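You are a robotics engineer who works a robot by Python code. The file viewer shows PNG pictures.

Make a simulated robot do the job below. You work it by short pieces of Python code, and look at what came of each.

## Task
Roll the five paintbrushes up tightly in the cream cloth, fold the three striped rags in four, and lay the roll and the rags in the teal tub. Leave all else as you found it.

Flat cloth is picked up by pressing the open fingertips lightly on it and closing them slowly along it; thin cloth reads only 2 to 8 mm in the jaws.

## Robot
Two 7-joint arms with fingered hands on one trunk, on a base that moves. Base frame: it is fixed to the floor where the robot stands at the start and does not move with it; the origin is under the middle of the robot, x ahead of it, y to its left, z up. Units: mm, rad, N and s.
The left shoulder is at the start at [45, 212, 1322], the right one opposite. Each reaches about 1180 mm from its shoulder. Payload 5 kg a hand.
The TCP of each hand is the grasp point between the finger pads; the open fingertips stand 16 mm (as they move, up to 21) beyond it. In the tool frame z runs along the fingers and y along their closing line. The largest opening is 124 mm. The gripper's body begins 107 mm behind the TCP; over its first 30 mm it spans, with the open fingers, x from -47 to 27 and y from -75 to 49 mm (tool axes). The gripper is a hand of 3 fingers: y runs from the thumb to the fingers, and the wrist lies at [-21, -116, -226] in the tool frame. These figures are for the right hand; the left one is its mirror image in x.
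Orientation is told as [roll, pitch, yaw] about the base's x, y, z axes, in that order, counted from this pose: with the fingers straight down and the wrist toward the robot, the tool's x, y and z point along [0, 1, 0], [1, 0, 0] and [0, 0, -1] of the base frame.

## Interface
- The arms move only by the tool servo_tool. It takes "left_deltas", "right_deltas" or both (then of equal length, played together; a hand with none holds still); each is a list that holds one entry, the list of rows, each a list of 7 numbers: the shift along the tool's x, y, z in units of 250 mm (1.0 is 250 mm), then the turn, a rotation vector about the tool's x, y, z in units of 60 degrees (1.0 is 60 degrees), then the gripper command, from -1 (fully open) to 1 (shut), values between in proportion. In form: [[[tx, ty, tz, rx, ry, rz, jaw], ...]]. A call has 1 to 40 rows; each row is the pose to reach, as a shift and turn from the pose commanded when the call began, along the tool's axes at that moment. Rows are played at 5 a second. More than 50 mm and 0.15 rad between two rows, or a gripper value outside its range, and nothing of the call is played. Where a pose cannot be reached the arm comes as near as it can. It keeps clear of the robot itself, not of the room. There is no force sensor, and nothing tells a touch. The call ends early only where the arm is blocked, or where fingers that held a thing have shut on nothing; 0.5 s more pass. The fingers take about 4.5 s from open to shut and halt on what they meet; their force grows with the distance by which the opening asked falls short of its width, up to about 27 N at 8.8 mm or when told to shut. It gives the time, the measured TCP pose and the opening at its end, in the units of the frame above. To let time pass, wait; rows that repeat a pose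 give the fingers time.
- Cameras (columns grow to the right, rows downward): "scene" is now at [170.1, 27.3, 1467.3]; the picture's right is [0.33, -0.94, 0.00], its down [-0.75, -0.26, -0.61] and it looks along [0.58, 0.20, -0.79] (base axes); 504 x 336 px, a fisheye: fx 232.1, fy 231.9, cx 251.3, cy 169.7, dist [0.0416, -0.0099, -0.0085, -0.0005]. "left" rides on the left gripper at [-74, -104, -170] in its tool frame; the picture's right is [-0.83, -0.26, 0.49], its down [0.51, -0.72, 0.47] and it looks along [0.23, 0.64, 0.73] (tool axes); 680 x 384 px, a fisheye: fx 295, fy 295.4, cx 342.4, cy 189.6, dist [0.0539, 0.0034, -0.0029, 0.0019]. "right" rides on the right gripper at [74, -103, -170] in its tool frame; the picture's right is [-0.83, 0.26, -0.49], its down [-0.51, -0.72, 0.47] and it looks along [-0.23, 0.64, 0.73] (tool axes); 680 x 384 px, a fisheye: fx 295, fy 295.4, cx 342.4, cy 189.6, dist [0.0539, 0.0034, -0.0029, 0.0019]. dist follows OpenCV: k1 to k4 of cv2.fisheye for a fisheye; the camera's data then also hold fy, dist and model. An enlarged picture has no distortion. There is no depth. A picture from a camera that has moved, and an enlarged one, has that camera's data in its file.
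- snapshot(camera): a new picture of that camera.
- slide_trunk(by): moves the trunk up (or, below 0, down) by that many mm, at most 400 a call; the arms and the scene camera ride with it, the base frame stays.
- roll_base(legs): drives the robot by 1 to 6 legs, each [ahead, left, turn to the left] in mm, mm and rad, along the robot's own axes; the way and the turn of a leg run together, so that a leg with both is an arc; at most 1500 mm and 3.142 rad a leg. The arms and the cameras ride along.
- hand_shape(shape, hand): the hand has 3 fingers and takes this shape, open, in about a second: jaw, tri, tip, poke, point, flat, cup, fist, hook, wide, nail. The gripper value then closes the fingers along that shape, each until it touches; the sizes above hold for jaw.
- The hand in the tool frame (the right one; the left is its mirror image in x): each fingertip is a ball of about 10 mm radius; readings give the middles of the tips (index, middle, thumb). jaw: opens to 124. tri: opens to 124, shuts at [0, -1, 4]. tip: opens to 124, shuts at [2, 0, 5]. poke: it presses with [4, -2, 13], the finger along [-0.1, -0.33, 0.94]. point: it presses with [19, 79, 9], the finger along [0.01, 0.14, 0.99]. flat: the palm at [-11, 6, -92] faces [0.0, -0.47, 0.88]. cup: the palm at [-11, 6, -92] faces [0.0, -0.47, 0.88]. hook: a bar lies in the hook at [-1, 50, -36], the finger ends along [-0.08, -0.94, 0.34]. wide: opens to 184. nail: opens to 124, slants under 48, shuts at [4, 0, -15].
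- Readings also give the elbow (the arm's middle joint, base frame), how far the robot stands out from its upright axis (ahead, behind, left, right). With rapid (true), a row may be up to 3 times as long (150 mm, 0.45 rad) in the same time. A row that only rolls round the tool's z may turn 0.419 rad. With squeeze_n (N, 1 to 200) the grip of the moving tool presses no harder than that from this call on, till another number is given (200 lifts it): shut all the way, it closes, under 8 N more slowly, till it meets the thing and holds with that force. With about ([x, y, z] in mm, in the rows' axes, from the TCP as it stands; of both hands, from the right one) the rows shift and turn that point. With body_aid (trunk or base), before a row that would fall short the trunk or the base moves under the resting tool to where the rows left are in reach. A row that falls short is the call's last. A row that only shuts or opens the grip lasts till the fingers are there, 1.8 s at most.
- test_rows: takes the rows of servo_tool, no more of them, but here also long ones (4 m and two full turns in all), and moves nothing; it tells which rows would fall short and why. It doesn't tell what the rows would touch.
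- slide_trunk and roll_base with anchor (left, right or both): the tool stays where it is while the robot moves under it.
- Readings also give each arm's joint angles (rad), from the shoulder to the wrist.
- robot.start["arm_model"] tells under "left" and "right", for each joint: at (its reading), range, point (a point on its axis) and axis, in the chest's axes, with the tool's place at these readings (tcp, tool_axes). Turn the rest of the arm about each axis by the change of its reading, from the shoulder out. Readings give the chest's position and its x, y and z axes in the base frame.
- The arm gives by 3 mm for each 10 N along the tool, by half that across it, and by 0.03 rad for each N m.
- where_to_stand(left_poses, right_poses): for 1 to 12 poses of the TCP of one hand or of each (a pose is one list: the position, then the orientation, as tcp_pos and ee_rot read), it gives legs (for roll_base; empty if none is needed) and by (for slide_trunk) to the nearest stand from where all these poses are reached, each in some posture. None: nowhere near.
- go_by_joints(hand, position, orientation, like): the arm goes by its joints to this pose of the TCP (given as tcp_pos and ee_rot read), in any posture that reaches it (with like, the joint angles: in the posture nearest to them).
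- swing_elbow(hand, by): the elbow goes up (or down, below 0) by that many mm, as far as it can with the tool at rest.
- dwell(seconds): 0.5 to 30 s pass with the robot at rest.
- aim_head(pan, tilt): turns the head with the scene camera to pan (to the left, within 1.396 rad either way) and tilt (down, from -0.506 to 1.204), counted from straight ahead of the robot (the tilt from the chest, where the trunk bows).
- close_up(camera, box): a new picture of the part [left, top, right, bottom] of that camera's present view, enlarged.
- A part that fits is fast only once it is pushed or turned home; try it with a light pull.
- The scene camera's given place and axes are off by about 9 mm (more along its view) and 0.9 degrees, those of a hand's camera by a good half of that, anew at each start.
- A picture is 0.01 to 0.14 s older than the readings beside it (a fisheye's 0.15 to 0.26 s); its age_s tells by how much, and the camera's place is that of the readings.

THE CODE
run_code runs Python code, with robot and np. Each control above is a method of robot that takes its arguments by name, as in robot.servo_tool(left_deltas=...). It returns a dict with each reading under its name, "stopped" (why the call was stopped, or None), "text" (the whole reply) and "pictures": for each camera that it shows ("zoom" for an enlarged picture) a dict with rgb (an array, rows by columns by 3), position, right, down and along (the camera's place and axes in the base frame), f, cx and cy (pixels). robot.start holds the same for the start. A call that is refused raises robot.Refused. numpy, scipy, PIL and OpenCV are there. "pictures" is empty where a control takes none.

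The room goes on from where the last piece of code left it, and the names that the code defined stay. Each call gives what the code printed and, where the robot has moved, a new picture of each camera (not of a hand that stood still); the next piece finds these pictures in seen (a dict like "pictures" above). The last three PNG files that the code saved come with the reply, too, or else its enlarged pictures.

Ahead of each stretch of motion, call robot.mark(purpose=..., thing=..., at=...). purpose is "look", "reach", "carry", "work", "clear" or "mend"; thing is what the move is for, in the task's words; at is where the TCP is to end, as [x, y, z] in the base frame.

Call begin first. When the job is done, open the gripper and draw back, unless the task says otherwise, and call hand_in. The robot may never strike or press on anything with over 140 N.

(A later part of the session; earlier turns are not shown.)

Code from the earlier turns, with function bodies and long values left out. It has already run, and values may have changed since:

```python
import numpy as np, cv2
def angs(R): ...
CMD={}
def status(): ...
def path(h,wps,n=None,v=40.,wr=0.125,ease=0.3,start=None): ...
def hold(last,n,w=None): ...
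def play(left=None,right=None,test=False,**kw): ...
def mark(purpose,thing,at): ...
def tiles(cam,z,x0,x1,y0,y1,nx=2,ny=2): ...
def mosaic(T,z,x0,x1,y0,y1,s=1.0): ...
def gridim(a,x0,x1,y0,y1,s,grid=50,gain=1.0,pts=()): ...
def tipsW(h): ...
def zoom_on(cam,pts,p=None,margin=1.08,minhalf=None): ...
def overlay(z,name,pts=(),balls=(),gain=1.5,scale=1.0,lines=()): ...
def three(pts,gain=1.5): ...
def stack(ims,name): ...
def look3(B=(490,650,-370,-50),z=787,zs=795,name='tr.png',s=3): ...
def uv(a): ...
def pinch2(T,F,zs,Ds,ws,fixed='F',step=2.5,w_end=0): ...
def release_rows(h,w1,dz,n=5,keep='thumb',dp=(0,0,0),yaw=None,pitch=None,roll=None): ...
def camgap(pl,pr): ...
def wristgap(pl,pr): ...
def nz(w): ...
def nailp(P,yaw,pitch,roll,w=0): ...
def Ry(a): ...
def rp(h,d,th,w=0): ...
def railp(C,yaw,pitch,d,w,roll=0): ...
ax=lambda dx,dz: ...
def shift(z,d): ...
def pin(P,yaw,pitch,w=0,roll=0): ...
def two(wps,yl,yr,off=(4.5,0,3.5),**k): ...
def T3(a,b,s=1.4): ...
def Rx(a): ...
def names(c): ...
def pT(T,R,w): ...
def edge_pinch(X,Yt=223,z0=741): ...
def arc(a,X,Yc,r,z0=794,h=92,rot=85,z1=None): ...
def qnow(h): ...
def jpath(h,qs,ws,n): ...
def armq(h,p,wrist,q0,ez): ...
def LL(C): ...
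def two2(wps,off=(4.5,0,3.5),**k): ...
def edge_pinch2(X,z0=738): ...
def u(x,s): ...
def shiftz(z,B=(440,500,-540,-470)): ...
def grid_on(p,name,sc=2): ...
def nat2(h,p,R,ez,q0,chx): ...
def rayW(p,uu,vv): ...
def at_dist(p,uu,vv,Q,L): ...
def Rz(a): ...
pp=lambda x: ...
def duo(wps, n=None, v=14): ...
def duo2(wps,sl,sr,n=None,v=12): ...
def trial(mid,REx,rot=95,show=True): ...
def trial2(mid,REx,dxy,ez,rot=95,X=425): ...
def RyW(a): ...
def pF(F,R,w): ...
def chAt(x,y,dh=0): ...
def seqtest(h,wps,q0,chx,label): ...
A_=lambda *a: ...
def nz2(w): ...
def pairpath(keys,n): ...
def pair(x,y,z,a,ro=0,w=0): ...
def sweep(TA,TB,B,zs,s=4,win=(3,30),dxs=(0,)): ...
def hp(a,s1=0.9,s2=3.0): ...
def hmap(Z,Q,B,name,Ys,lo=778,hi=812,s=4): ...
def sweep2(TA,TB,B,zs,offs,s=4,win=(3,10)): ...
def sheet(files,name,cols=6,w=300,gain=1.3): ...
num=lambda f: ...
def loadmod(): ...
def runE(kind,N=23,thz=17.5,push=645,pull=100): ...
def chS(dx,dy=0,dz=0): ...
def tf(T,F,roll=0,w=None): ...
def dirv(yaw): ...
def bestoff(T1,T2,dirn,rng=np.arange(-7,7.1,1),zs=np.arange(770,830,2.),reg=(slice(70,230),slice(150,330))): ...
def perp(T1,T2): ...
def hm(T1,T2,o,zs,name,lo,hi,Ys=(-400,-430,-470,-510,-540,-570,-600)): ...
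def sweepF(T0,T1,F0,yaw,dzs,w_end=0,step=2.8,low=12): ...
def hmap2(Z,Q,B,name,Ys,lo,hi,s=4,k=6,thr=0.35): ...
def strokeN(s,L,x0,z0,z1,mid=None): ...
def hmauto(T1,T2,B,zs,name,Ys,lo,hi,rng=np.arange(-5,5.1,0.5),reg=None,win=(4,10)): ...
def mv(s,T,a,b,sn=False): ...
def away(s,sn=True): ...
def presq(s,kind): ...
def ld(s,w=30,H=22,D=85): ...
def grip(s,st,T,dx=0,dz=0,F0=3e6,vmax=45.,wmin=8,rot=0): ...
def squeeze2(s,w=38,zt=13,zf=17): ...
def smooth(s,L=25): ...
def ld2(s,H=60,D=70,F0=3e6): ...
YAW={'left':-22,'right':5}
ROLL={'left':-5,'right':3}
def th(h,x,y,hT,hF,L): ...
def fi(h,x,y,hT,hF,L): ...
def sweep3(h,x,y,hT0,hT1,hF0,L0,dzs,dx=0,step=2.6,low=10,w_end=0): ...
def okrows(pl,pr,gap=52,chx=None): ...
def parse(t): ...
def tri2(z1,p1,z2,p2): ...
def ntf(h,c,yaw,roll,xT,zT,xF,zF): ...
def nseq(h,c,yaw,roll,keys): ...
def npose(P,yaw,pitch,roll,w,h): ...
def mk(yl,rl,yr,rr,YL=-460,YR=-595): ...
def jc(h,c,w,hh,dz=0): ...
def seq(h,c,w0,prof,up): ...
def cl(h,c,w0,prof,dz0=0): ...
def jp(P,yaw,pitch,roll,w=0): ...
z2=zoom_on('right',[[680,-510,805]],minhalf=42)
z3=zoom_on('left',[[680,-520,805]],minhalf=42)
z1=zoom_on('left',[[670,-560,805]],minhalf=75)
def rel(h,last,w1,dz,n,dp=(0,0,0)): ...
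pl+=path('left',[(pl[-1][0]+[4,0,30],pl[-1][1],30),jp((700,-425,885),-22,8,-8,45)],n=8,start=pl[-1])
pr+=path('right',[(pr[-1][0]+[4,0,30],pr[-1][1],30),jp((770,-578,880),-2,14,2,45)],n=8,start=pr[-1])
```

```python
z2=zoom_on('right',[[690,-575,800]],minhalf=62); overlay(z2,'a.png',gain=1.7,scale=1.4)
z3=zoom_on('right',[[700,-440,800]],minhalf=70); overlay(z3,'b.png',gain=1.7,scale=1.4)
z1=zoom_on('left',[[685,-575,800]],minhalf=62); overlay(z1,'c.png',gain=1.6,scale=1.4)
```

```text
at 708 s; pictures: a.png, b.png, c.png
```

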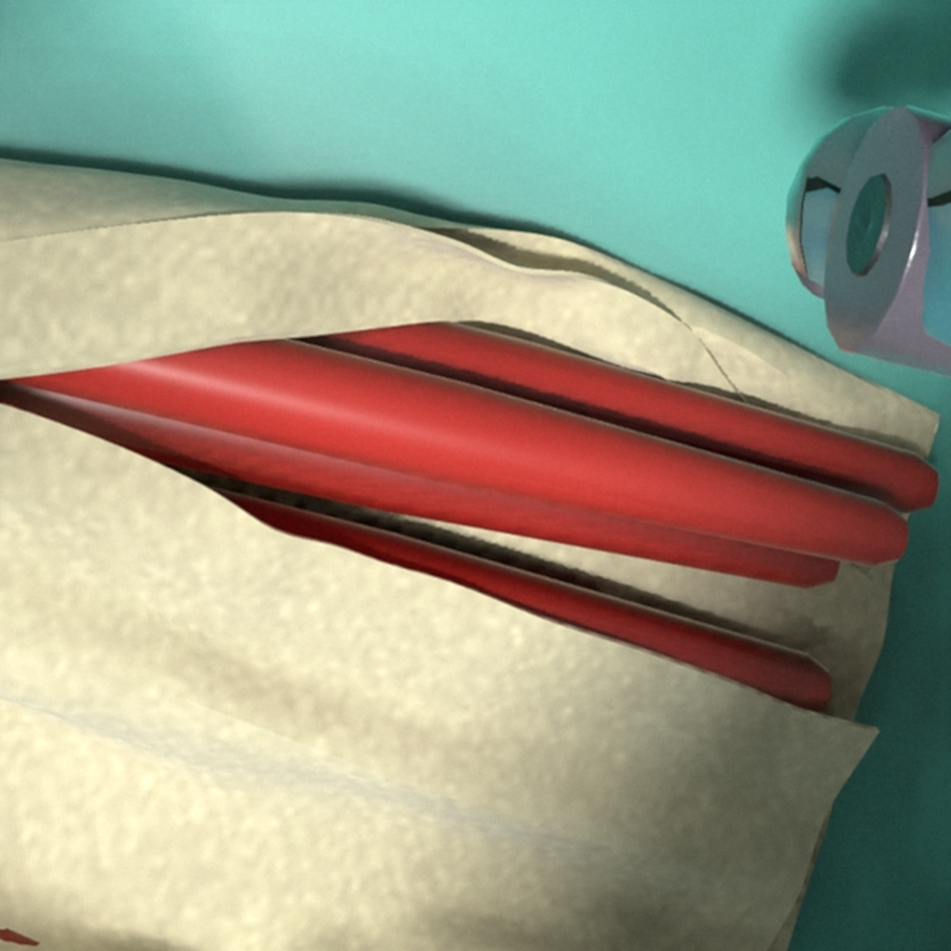

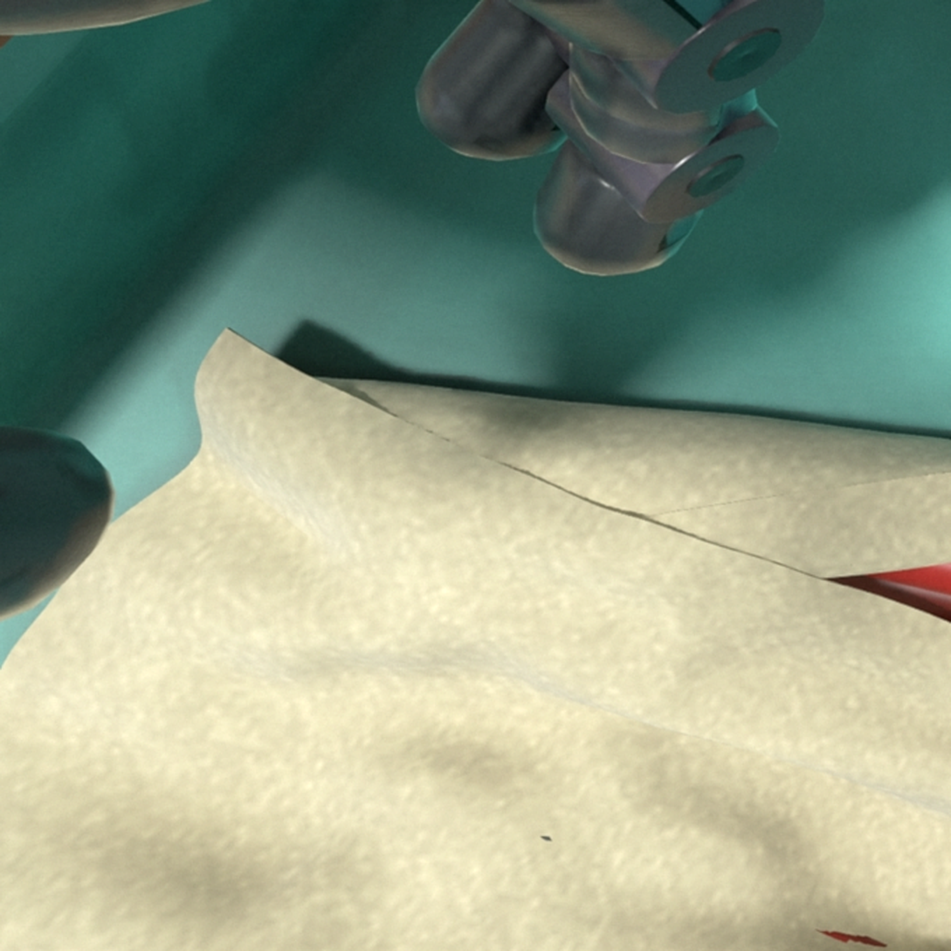

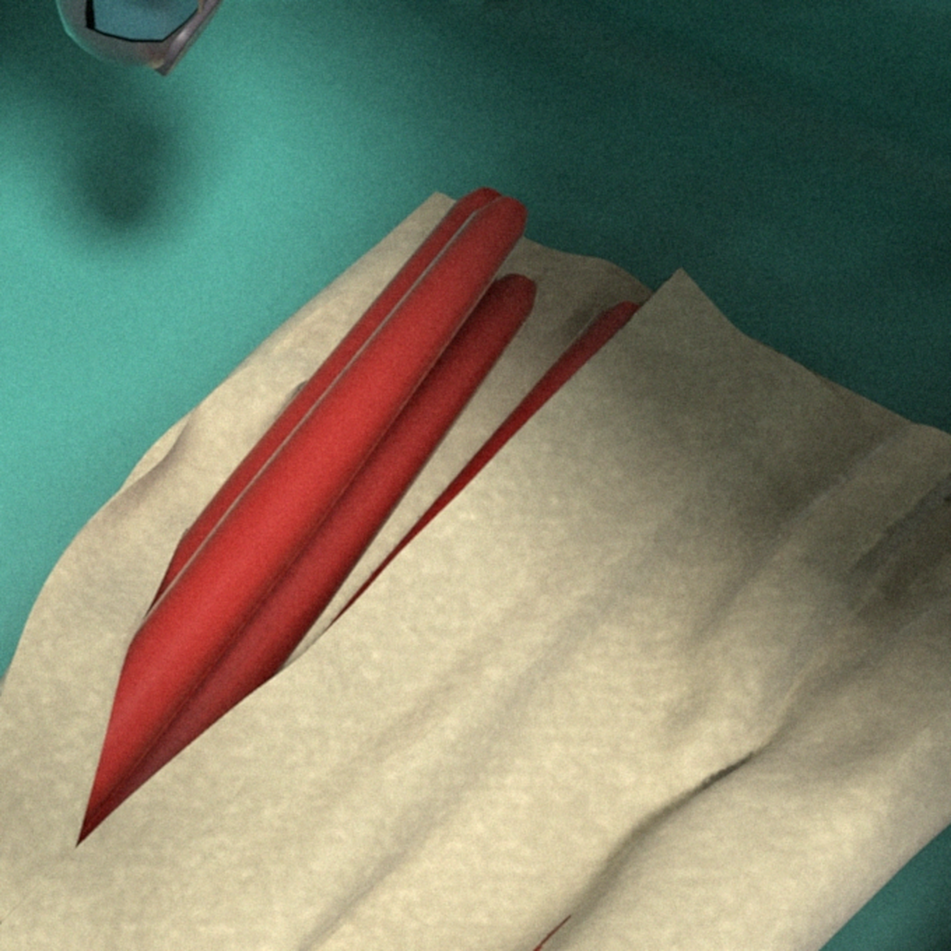

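```python
B=(590,740,-660,-370)
TR=tiles('right',800,*B,2,3); TL=tiles('left',800,*B,2,3); TS=tiles('scene',800,*B,1,2)
Z2,Q2=hmauto(TR,TL,B,np.arange(775,830,1.),'b.png',[-440,-480,-520,-550,-580],775,830,rng=np.arange(-5,5.1,.5))
stack([gridim(mosaic(T_,798,*B,4),*B,4,grid=20,gain=1.6) for T_ in (TR,TL)],'c.png')
print(TR[0]['position'].round(),TL[0]['position'].round())
```

```text
offset 3.0 0.59
[ 717. -506. 1075.] [ 610. -436. 1084.]
at 708 s; pictures: b.png, c.png
```

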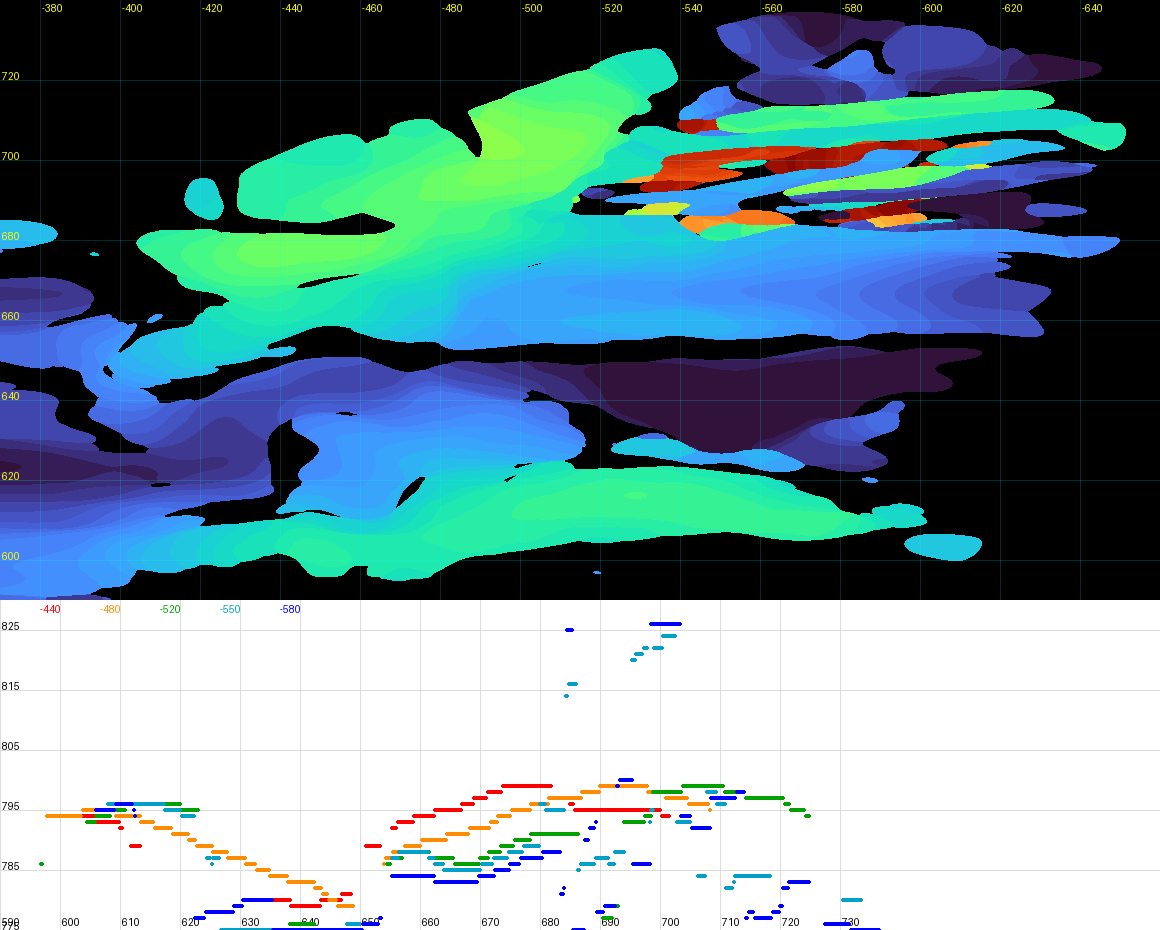

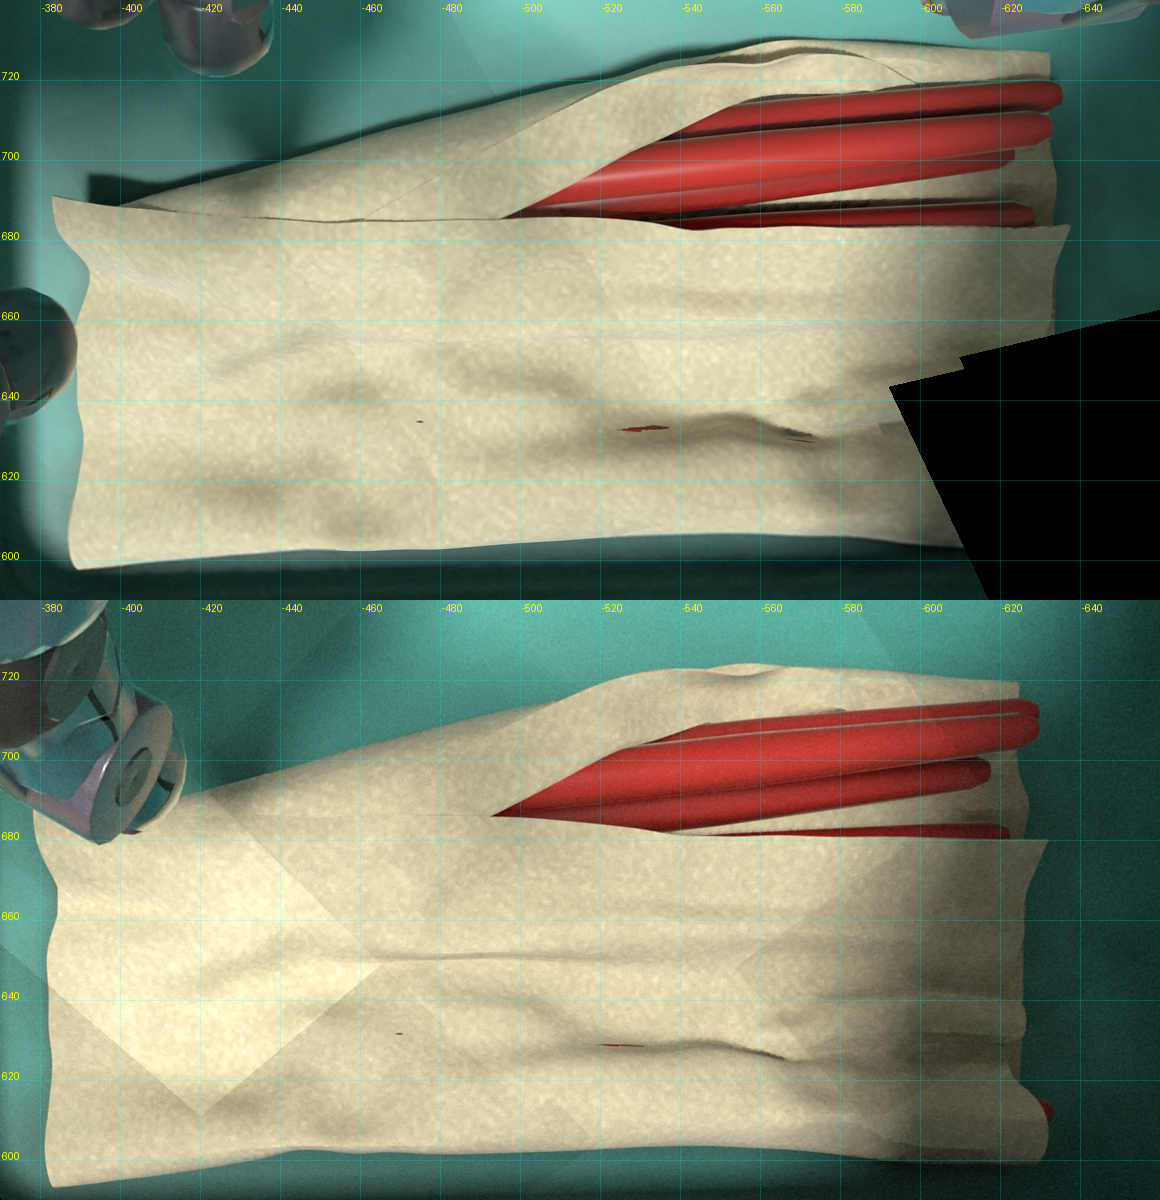

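```python
YAW.update(right=4); ROLL.update(right=0)
a=th('right',642,-566,48,50,80); d=th('right',642,-566,12.5,14,80)
pr=path('right',[tuple(a)],n=7)+path('right',[tuple(th('right',642,-566,20,22,80)),tuple(d)],n=7,start=a)
pl=path('left',[jp((690,-405,885),-22,4,-8,45)],n=len(pr))
if okrows(pl,pr,gap=47):
    mark('reach','cream cloth',pr[-1][0]); play(pl,pr)
status(); print(tipsW('right').round(1))
z1=zoom_on('left',[[690,-565,800]],minhalf=62); overlay(z1,'a.png',gain=1.6,scale=1.4)
z2=zoom_on('right',[[712,-555,797]],minhalf=45); overlay(z2,'b.png',gain=1.7,scale=1.4)
```

```text
left err 0.0 margin [1.11, 0.38, 1.08, 1.07, 1.95, 0.72, 1.71] elbowY 94.0 wristY -344.0 max dw 0.0
right err 0.0 margin [1.65, 1.08, 2.26, 0.83, 1.95, 0.45, 2.9] elbowY -562.0 wristY -604.0 max dw 2.6
camgap 82
left W [ 690.8 -403.9  890. ] ypr [-22.2   4.   -8.4] w 44.2 | cmd-meas [-0.3 -0.6 -0.7] [ 0.3 -0.1  0.2] elbow [ 577.  124. 1105.] q [1.84, 0.04, -1.48, 1.44, 0.83, -1.29, 1.28]
right W [ 681.9 -563.5  804.2] ypr [ 3.8 -1.2 -0. ] w 58.5 | cmd-meas [-0.1  0.3 -0.6] [-0.   0.1  0.2] elbow [ 139. -554.  905.] q [0.86, 0.78, -0.11, 1.65, 0.89, -1.24, -0.1]
t 711.5 stopped None trunk [-409.0, 155.0]
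[[ 719.9 -552.   799.7]
 [ 722.  -577.1  800.6]
 [ 641.9 -566.6  799.6]]
at 711 s; pictures: scene, right, left, a.png, b.png
```

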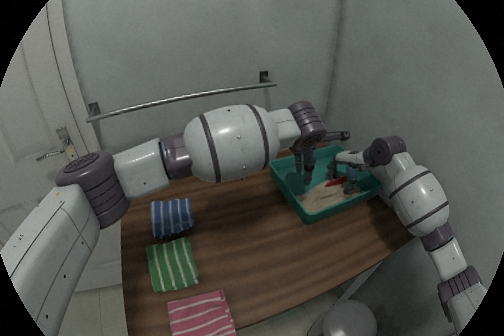

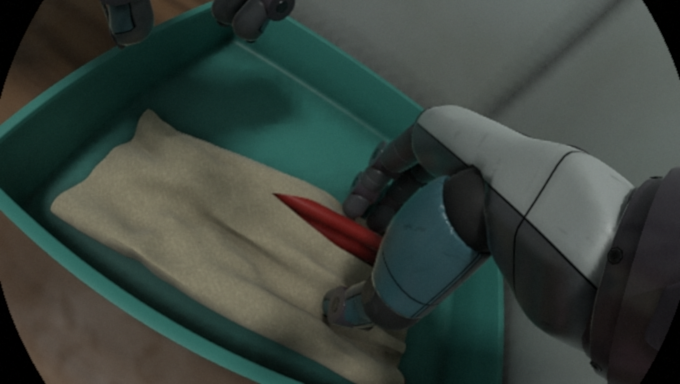

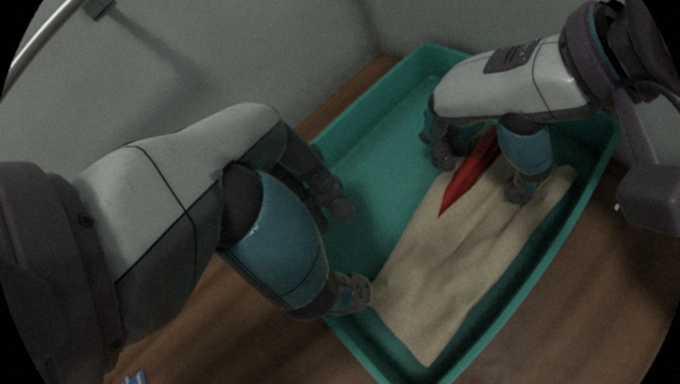

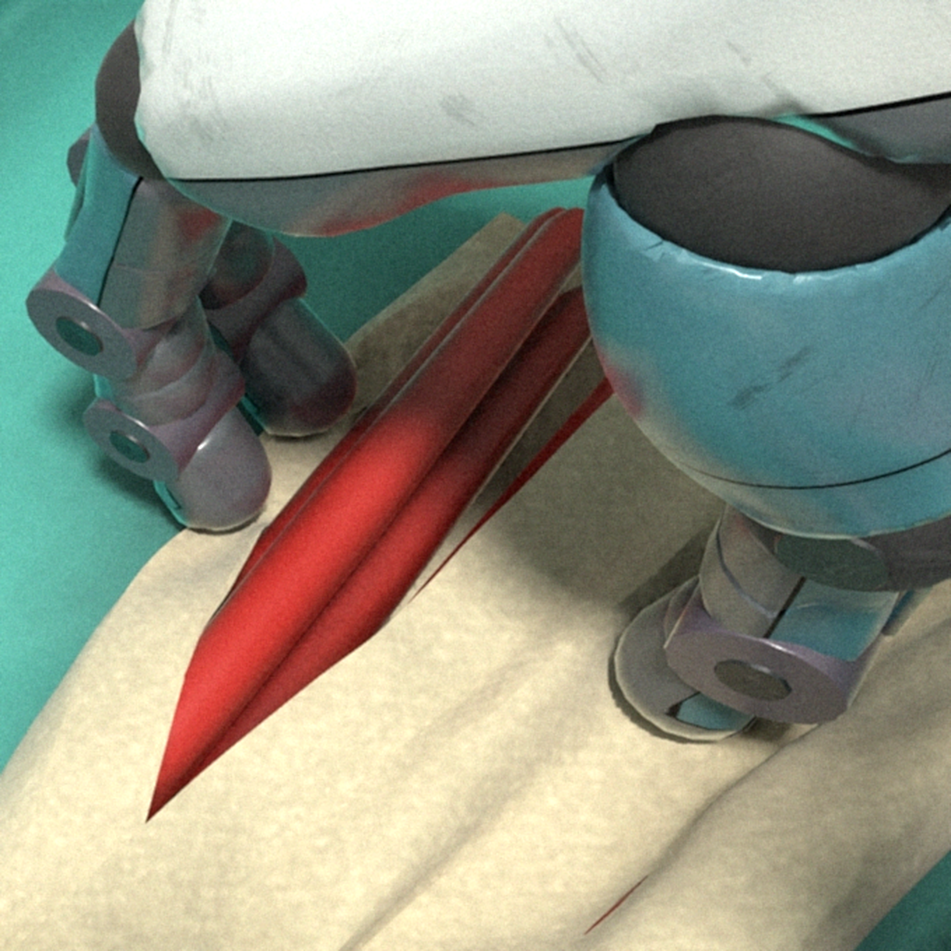

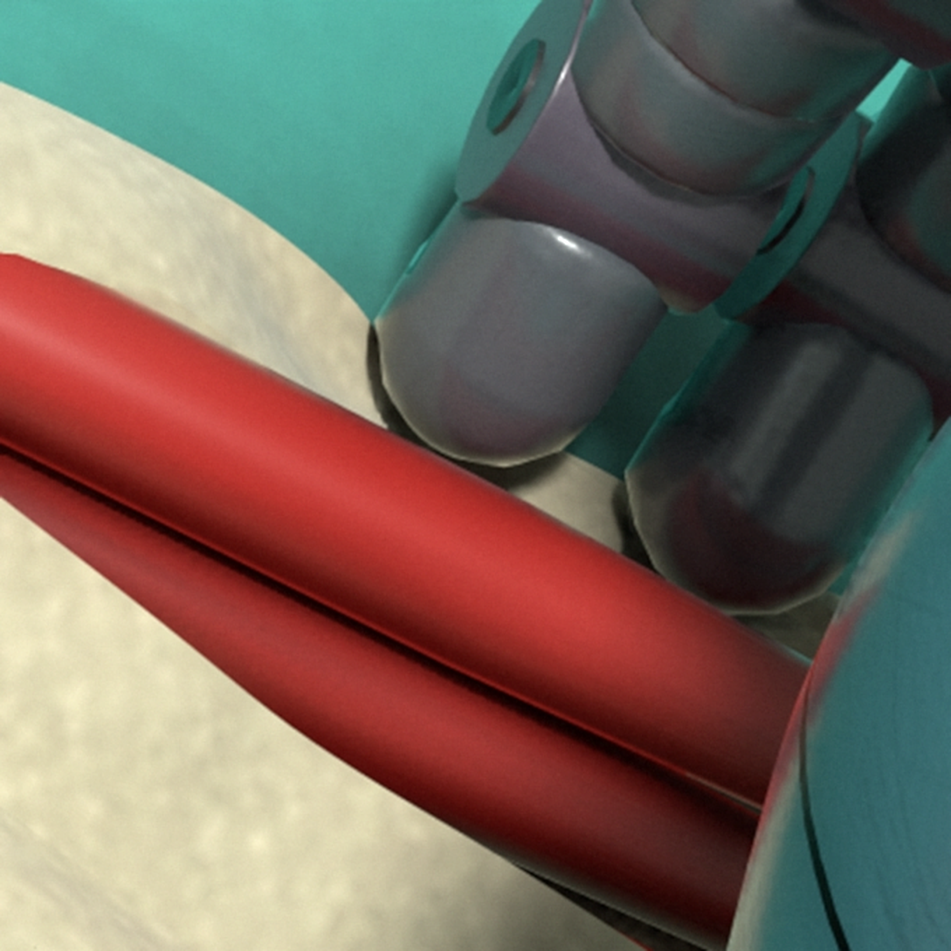

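```python
status()
import inspect
```

```text
left W [ 690.8 -403.9  890. ] ypr [-22.2   4.   -8.4] w 44.2 | cmd-meas [-0.3 -0.6 -0.7] [ 0.3 -0.1  0.2] elbow [ 577.  124. 1105.] q [1.84, 0.04, -1.48, 1.44, 0.83, -1.29, 1.28]
right W [ 681.9 -563.5  804.2] ypr [ 3.8 -1.2 -0. ] w 58.5 | cmd-meas [-0.1  0.3 -0.6] [-0.   0.1  0.2] elbow [ 139. -554.  905.] q [0.86, 0.78, -0.11, 1.65, 0.89, -1.24, -0.1]
t 711.5 stopped None trunk [-409.0, 155.0]
at 711 s; pictures: none, as the robot has not moved
```

```python
pts=[[590,-380,790],[790,-380,790],[590,-650,790],[790,-650,790]]
zl,zr,zs=three(pts)
print(tipsW('right'))
```

```text
[[ 719.9 -552.   799.7]
 [ 722.  -577.1  800.6]
 [ 641.9 -566.6  799.6]]
at 711 s; pictures: a.png, b.png, c.png
```

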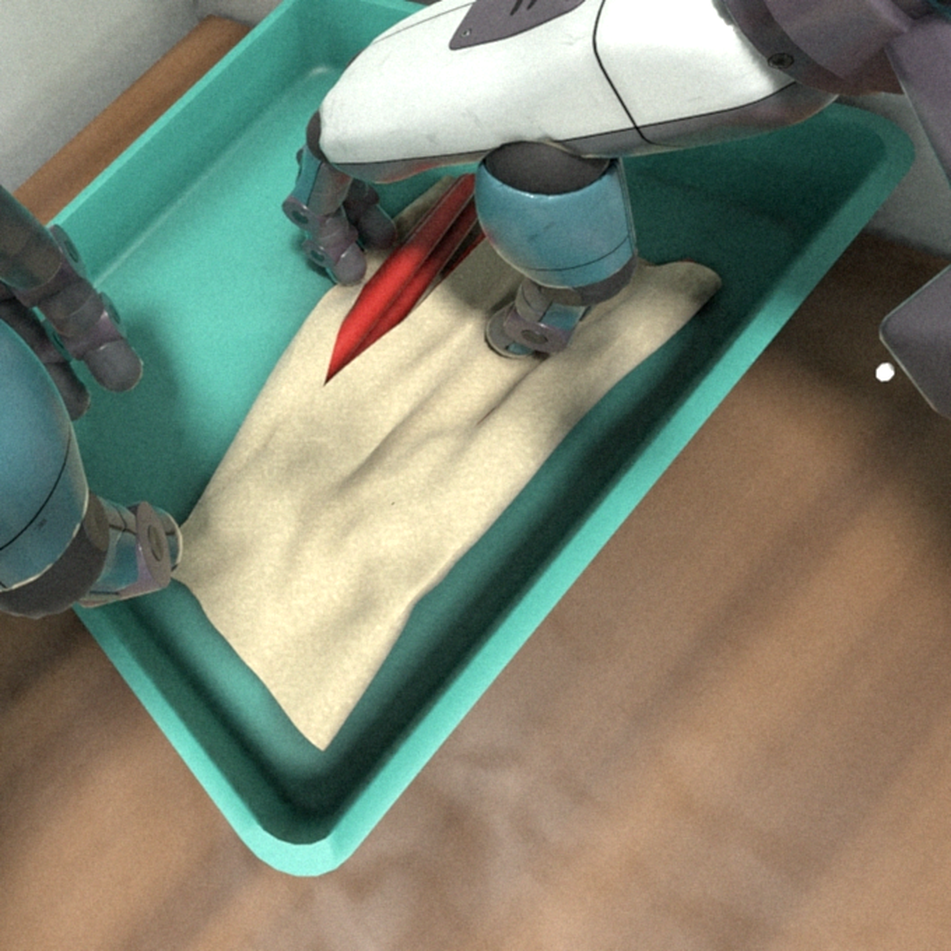

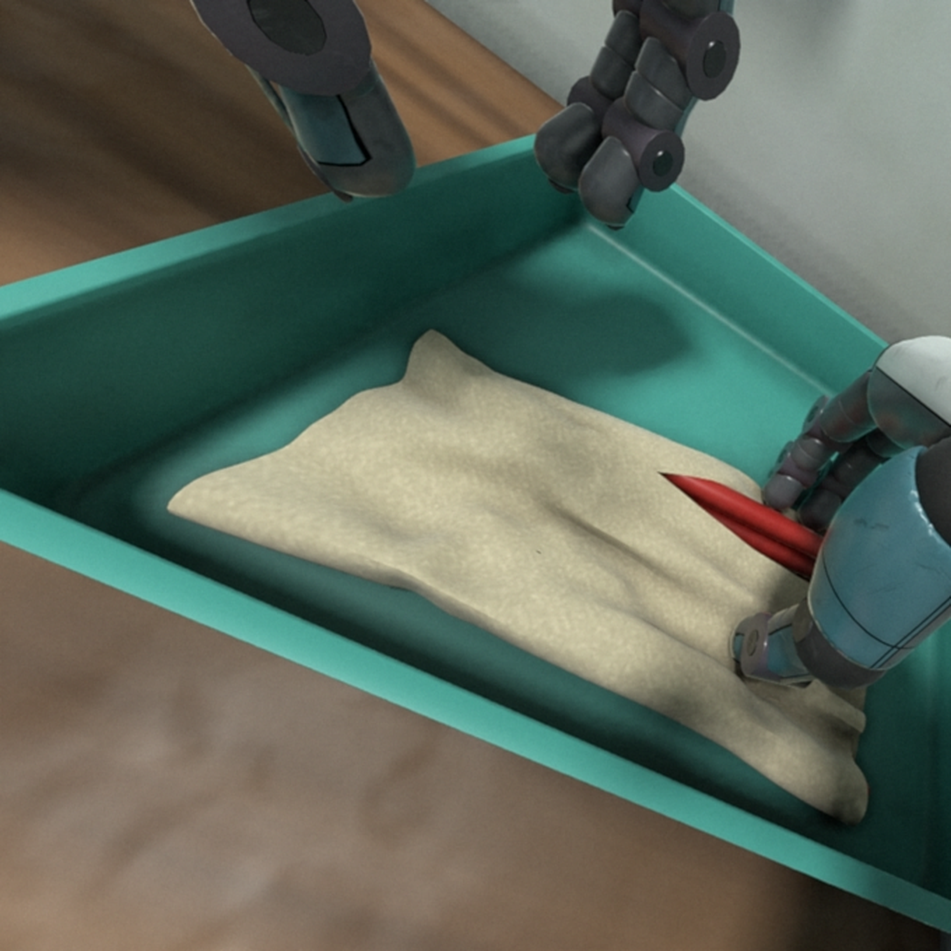

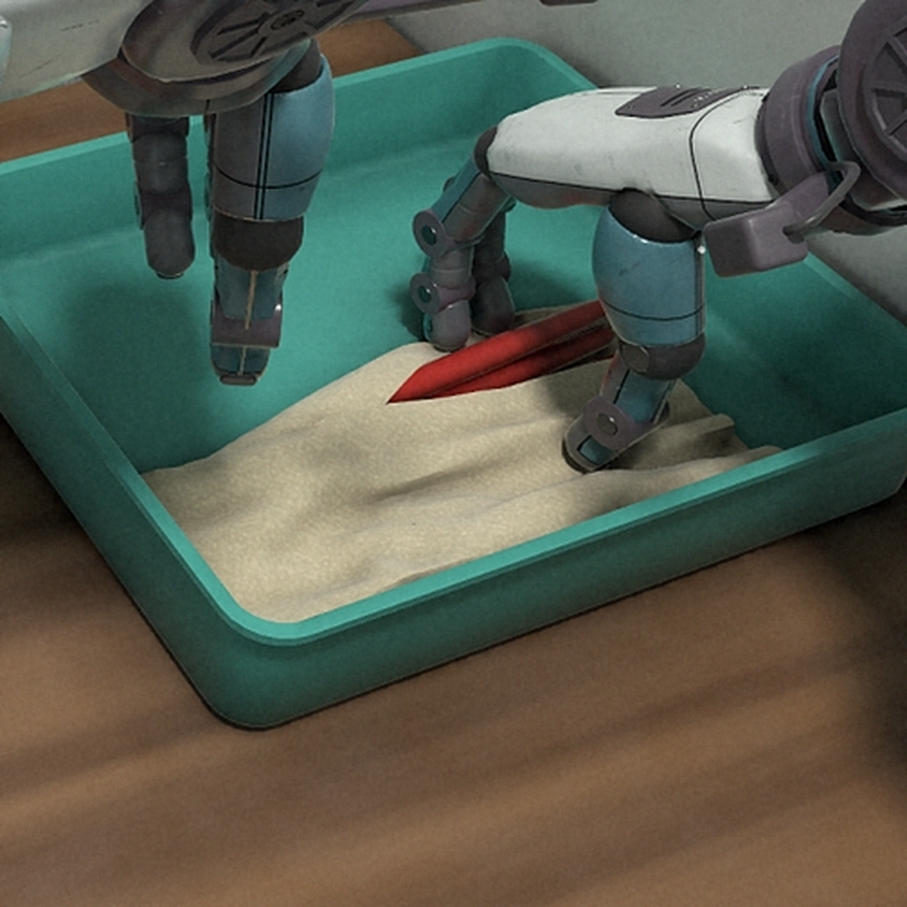

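```python
pr=[th('right',642,-566,12.3,12.8,80.5)]
for k in range(1,11):
    L=80.5+3.3*k; pr.append(th('right',642,-566,12.2,np.interp(L,[80,90,100,115],[12.8,12.2,11.2,10.5]),L))
mark('mend','cream cloth: smooth the twisted flap out',pr[-1][0])
if okrows(None,pr): play(None,pr,squeeze_n=200)
status(); print(tipsW('right'))
zl,zr,zs=three([[620,-440,790],[790,-440,790],[620,-650,790],[790,-650,790]])
```

```text
right err 0.1 margin [2.03, 1.16, 2.41, 0.87, 1.97, 0.73, 2.9] elbowY -554.0 wristY -593.0 max dw 3.3
left W [ 690.6 -403.8  890.2] ypr [-22.2   4.   -8.4] w 44.2 | cmd-meas [-0.1 -0.7 -0.9] [ 0.3 -0.1  0.2] elbow [ 577.  124. 1105.] q [1.84, 0.04, -1.48, 1.44, 0.83, -1.29, 1.28]
right W [ 699.3 -561.8  803.4] ypr [ 4.1  0.2 -0.2] w 94.5 | cmd-meas [-0.6 -0.2 -1.6] [ 0.2  0.6 -0.1] elbow [ 163. -550.  908.] q [0.93, 0.76, -0.15, 1.6, 0.87, -1.26, -0.11]
t 714.2 stopped None trunk [-409.0, 155.0]
[[ 754.7 -549.4  797.8]
 [ 760.6 -572.6  798.5]
 [ 641.1 -566.4  799.7]]
at 714 s; pictures: scene, right, a.png, b.png, c.png
```

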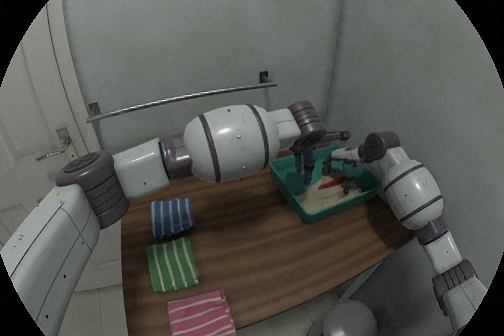

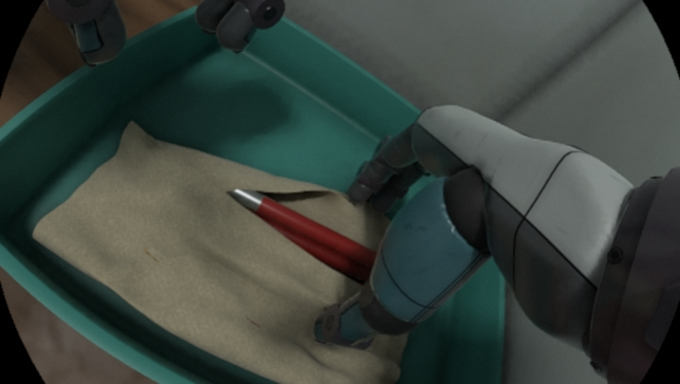

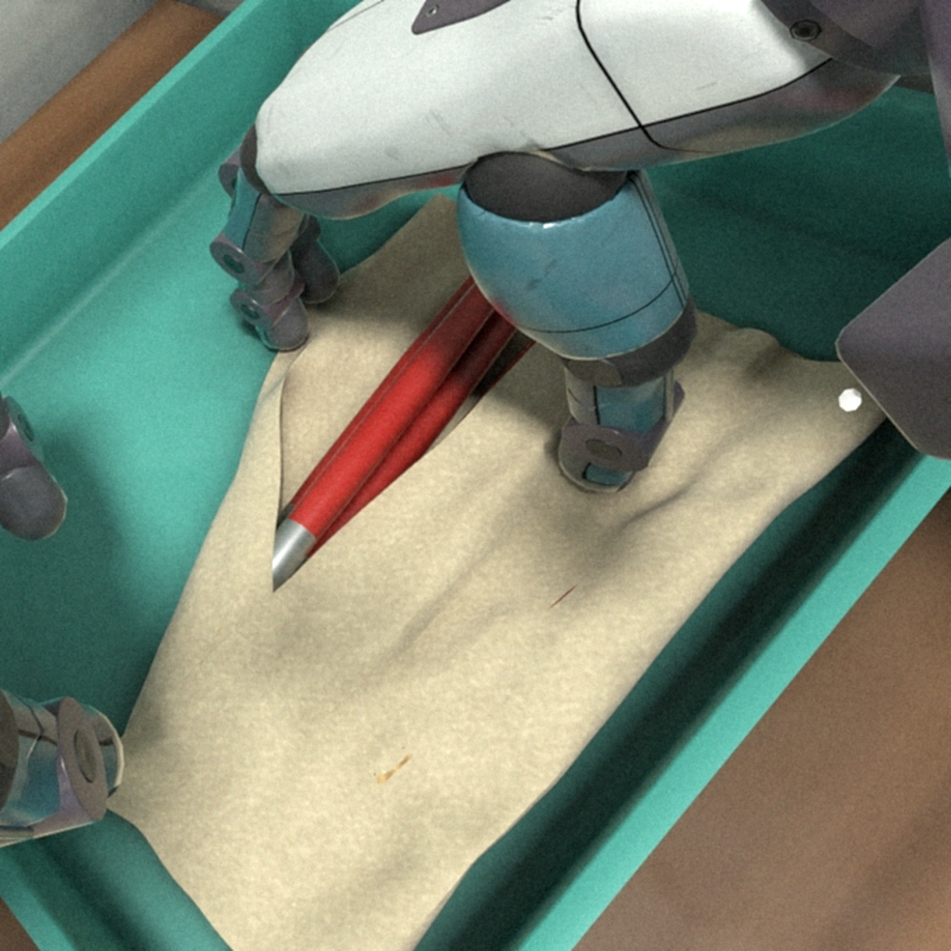

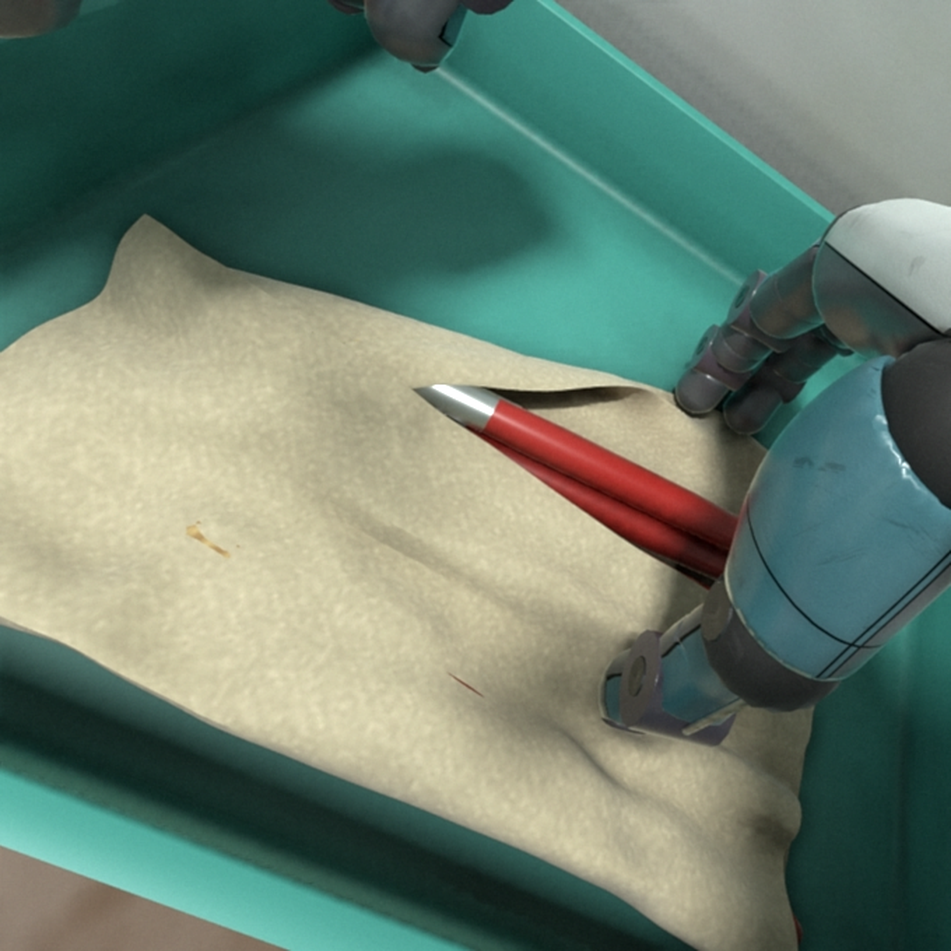

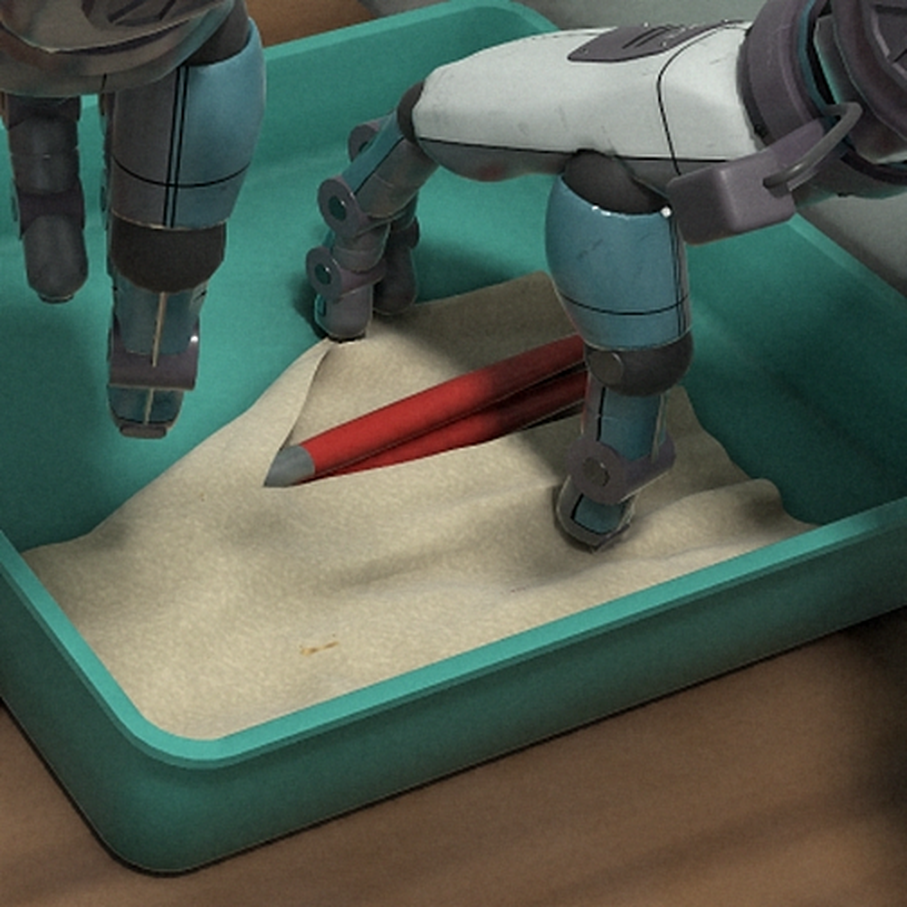

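```python
B=(580,800,-680,-360)
TL=tiles('left',793,*B,2,3); TR=tiles('right',793,*B,2,3)
a=gridim(mosaic(TL,793,*B,s=3),*B,3,grid=20,gain=1.6); b=gridim(mosaic(TR,793,*B,s=3),*B,3,grid=20,gain=1.8)
a.save('a.png'); b.save('b.png')
```

```text
at 714 s; pictures: a.png, b.png
```

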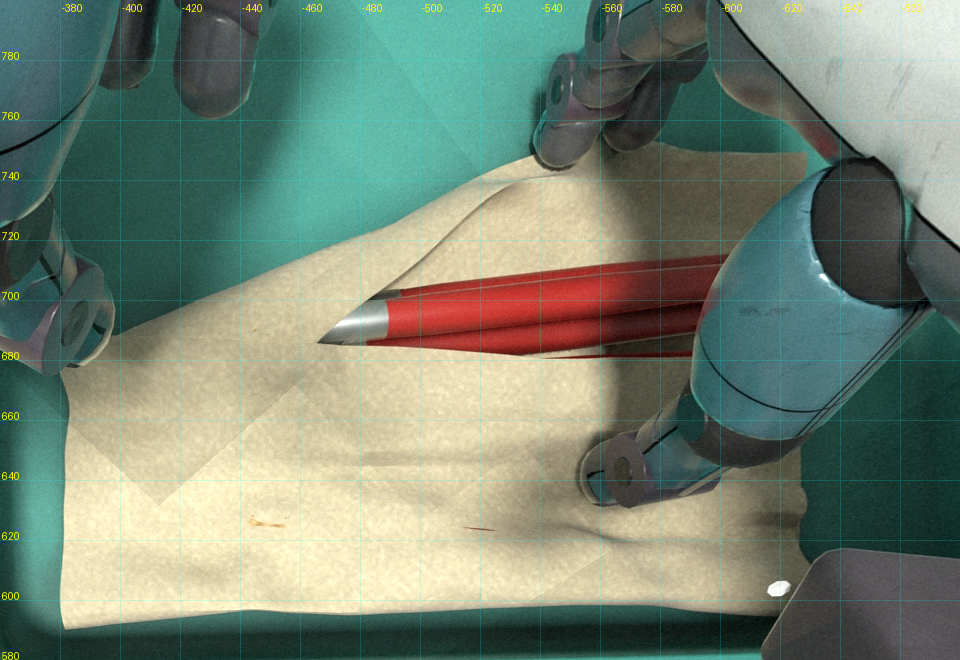

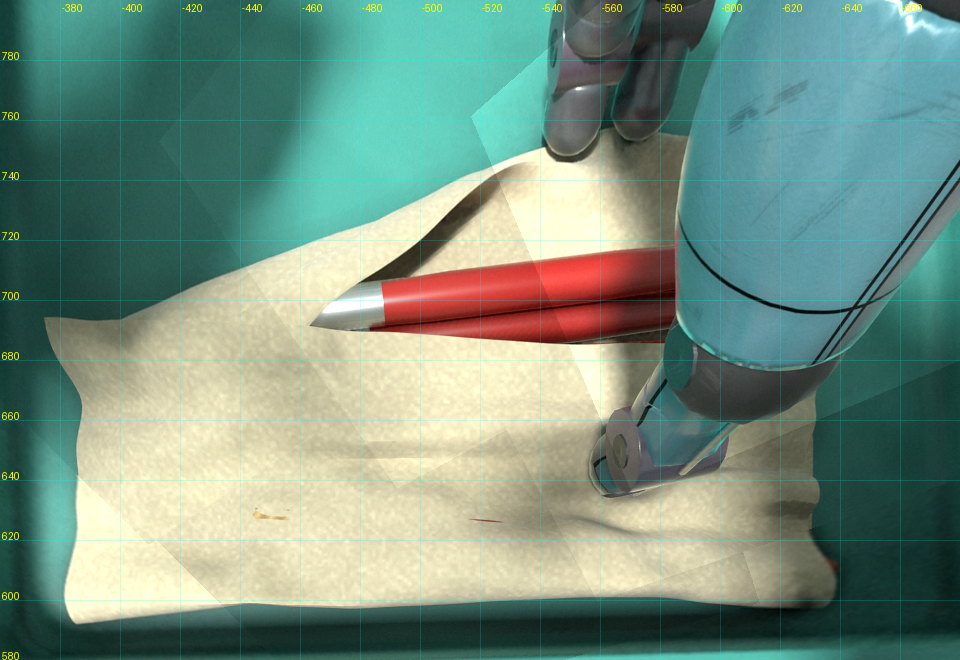

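```python
B=(585,765,-640,-370)
TL=tiles('left',797,*B,2,4); TR=tiles('right',797,*B,2,4)
Z,Q=hmauto(TR,TL,B,np.arange(776,822,1.0),'a.png',[-395,-420,-445,-470,-500,-530],778,815)
```

```text
offset -2.5 0.6
at 714 s; pictures: a.png
```

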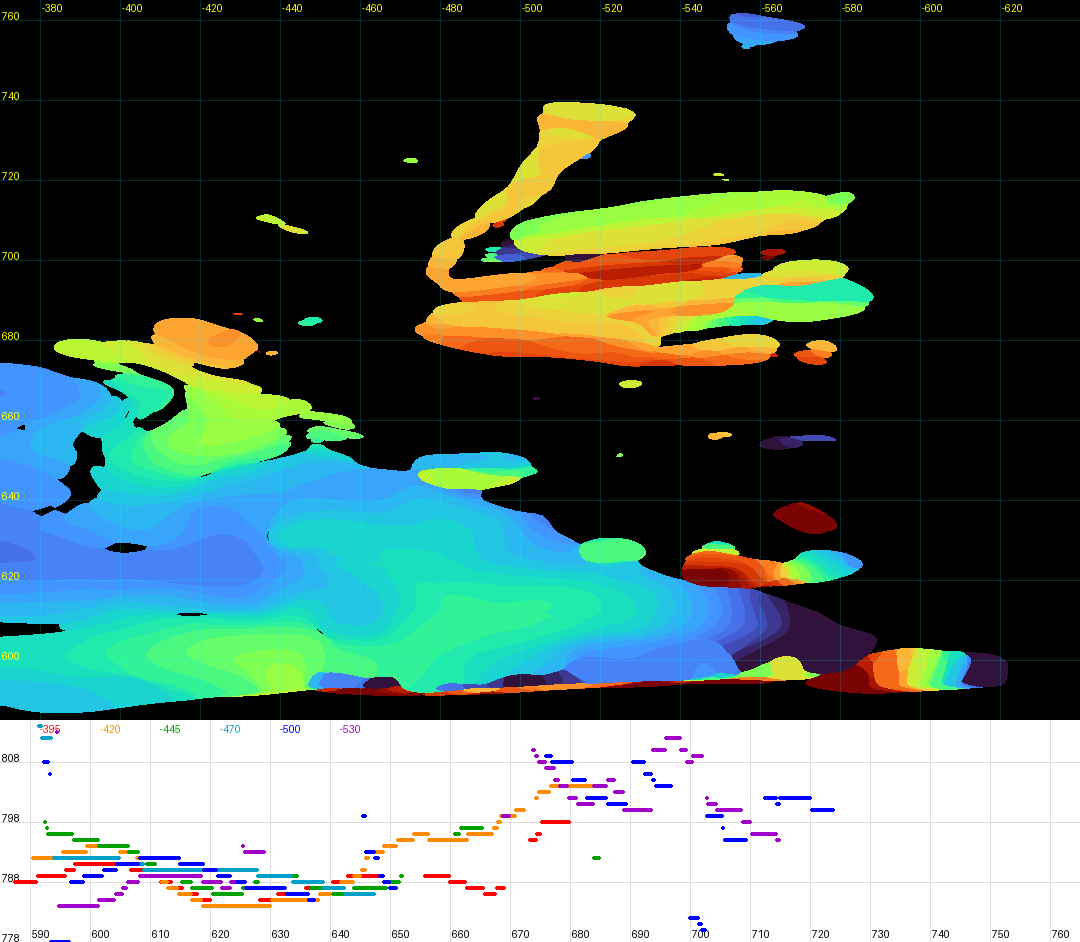

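```python
print(YAW,ROLL)
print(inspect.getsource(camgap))
gl=th('left',641,-430,16,40,68)
print(np.round(gl[0]),np.round(angs(gl[1])),gl[2])
up=[gl[0]+[0,0,30],gl[1],gl[2]]
pl=path('left',[up,gl],n=14)
pr=hold(CMD['right'],len(pl))
print(okrows(pl,pr,gap=47))
```

```text
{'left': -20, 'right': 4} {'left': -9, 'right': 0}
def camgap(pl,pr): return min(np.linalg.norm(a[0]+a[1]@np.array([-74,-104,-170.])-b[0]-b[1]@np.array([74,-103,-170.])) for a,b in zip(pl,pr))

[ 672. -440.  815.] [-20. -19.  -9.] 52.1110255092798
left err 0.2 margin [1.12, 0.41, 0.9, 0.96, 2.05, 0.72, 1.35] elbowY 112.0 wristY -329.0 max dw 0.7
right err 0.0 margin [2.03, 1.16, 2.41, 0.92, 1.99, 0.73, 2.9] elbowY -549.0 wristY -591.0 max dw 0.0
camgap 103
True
at 714 s; pictures: none, as the robot has not moved
```

```python
mark('mend','cream cloth: take its free edge',gl[0])
play(pl,None); status(); print(tipsW('left'))
zl,zr,zs=three([[620,-390,790],[730,-390,820],[620,-520,790],[730,-520,820]])
```

```text
left W [ 671.3 -439.9  815.9] ypr [-20.3 -19.5  -9.2] w 50.5 | cmd-meas [ 0.5 -0.6 -0.5] [ 0.2 -0.   0.4] elbow [ 556.  114. 1046.] q [1.73, 0.02, -1.67, 1.53, 0.22, -1.22, 1.66]
right W [ 699.6 -561.9  803.7] ypr [ 4.1  0.2 -0.2] w 92.8 | cmd-meas [-0.9 -0.2 -1.9] [ 0.2  0.6 -0.1] elbow [ 162. -549.  909.] q [0.93, 0.76, -0.15, 1.6, 0.87, -1.26, -0.11]
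t 717.6 stopped None trunk [-409.0, 155.0]
[[ 699.5 -460.6  824.4]
 [ 709.8 -438.5  820.4]
 [ 640.1 -428.4  801.6]]
at 718 s; pictures: scene, left, a.png, b.png, c.png
```

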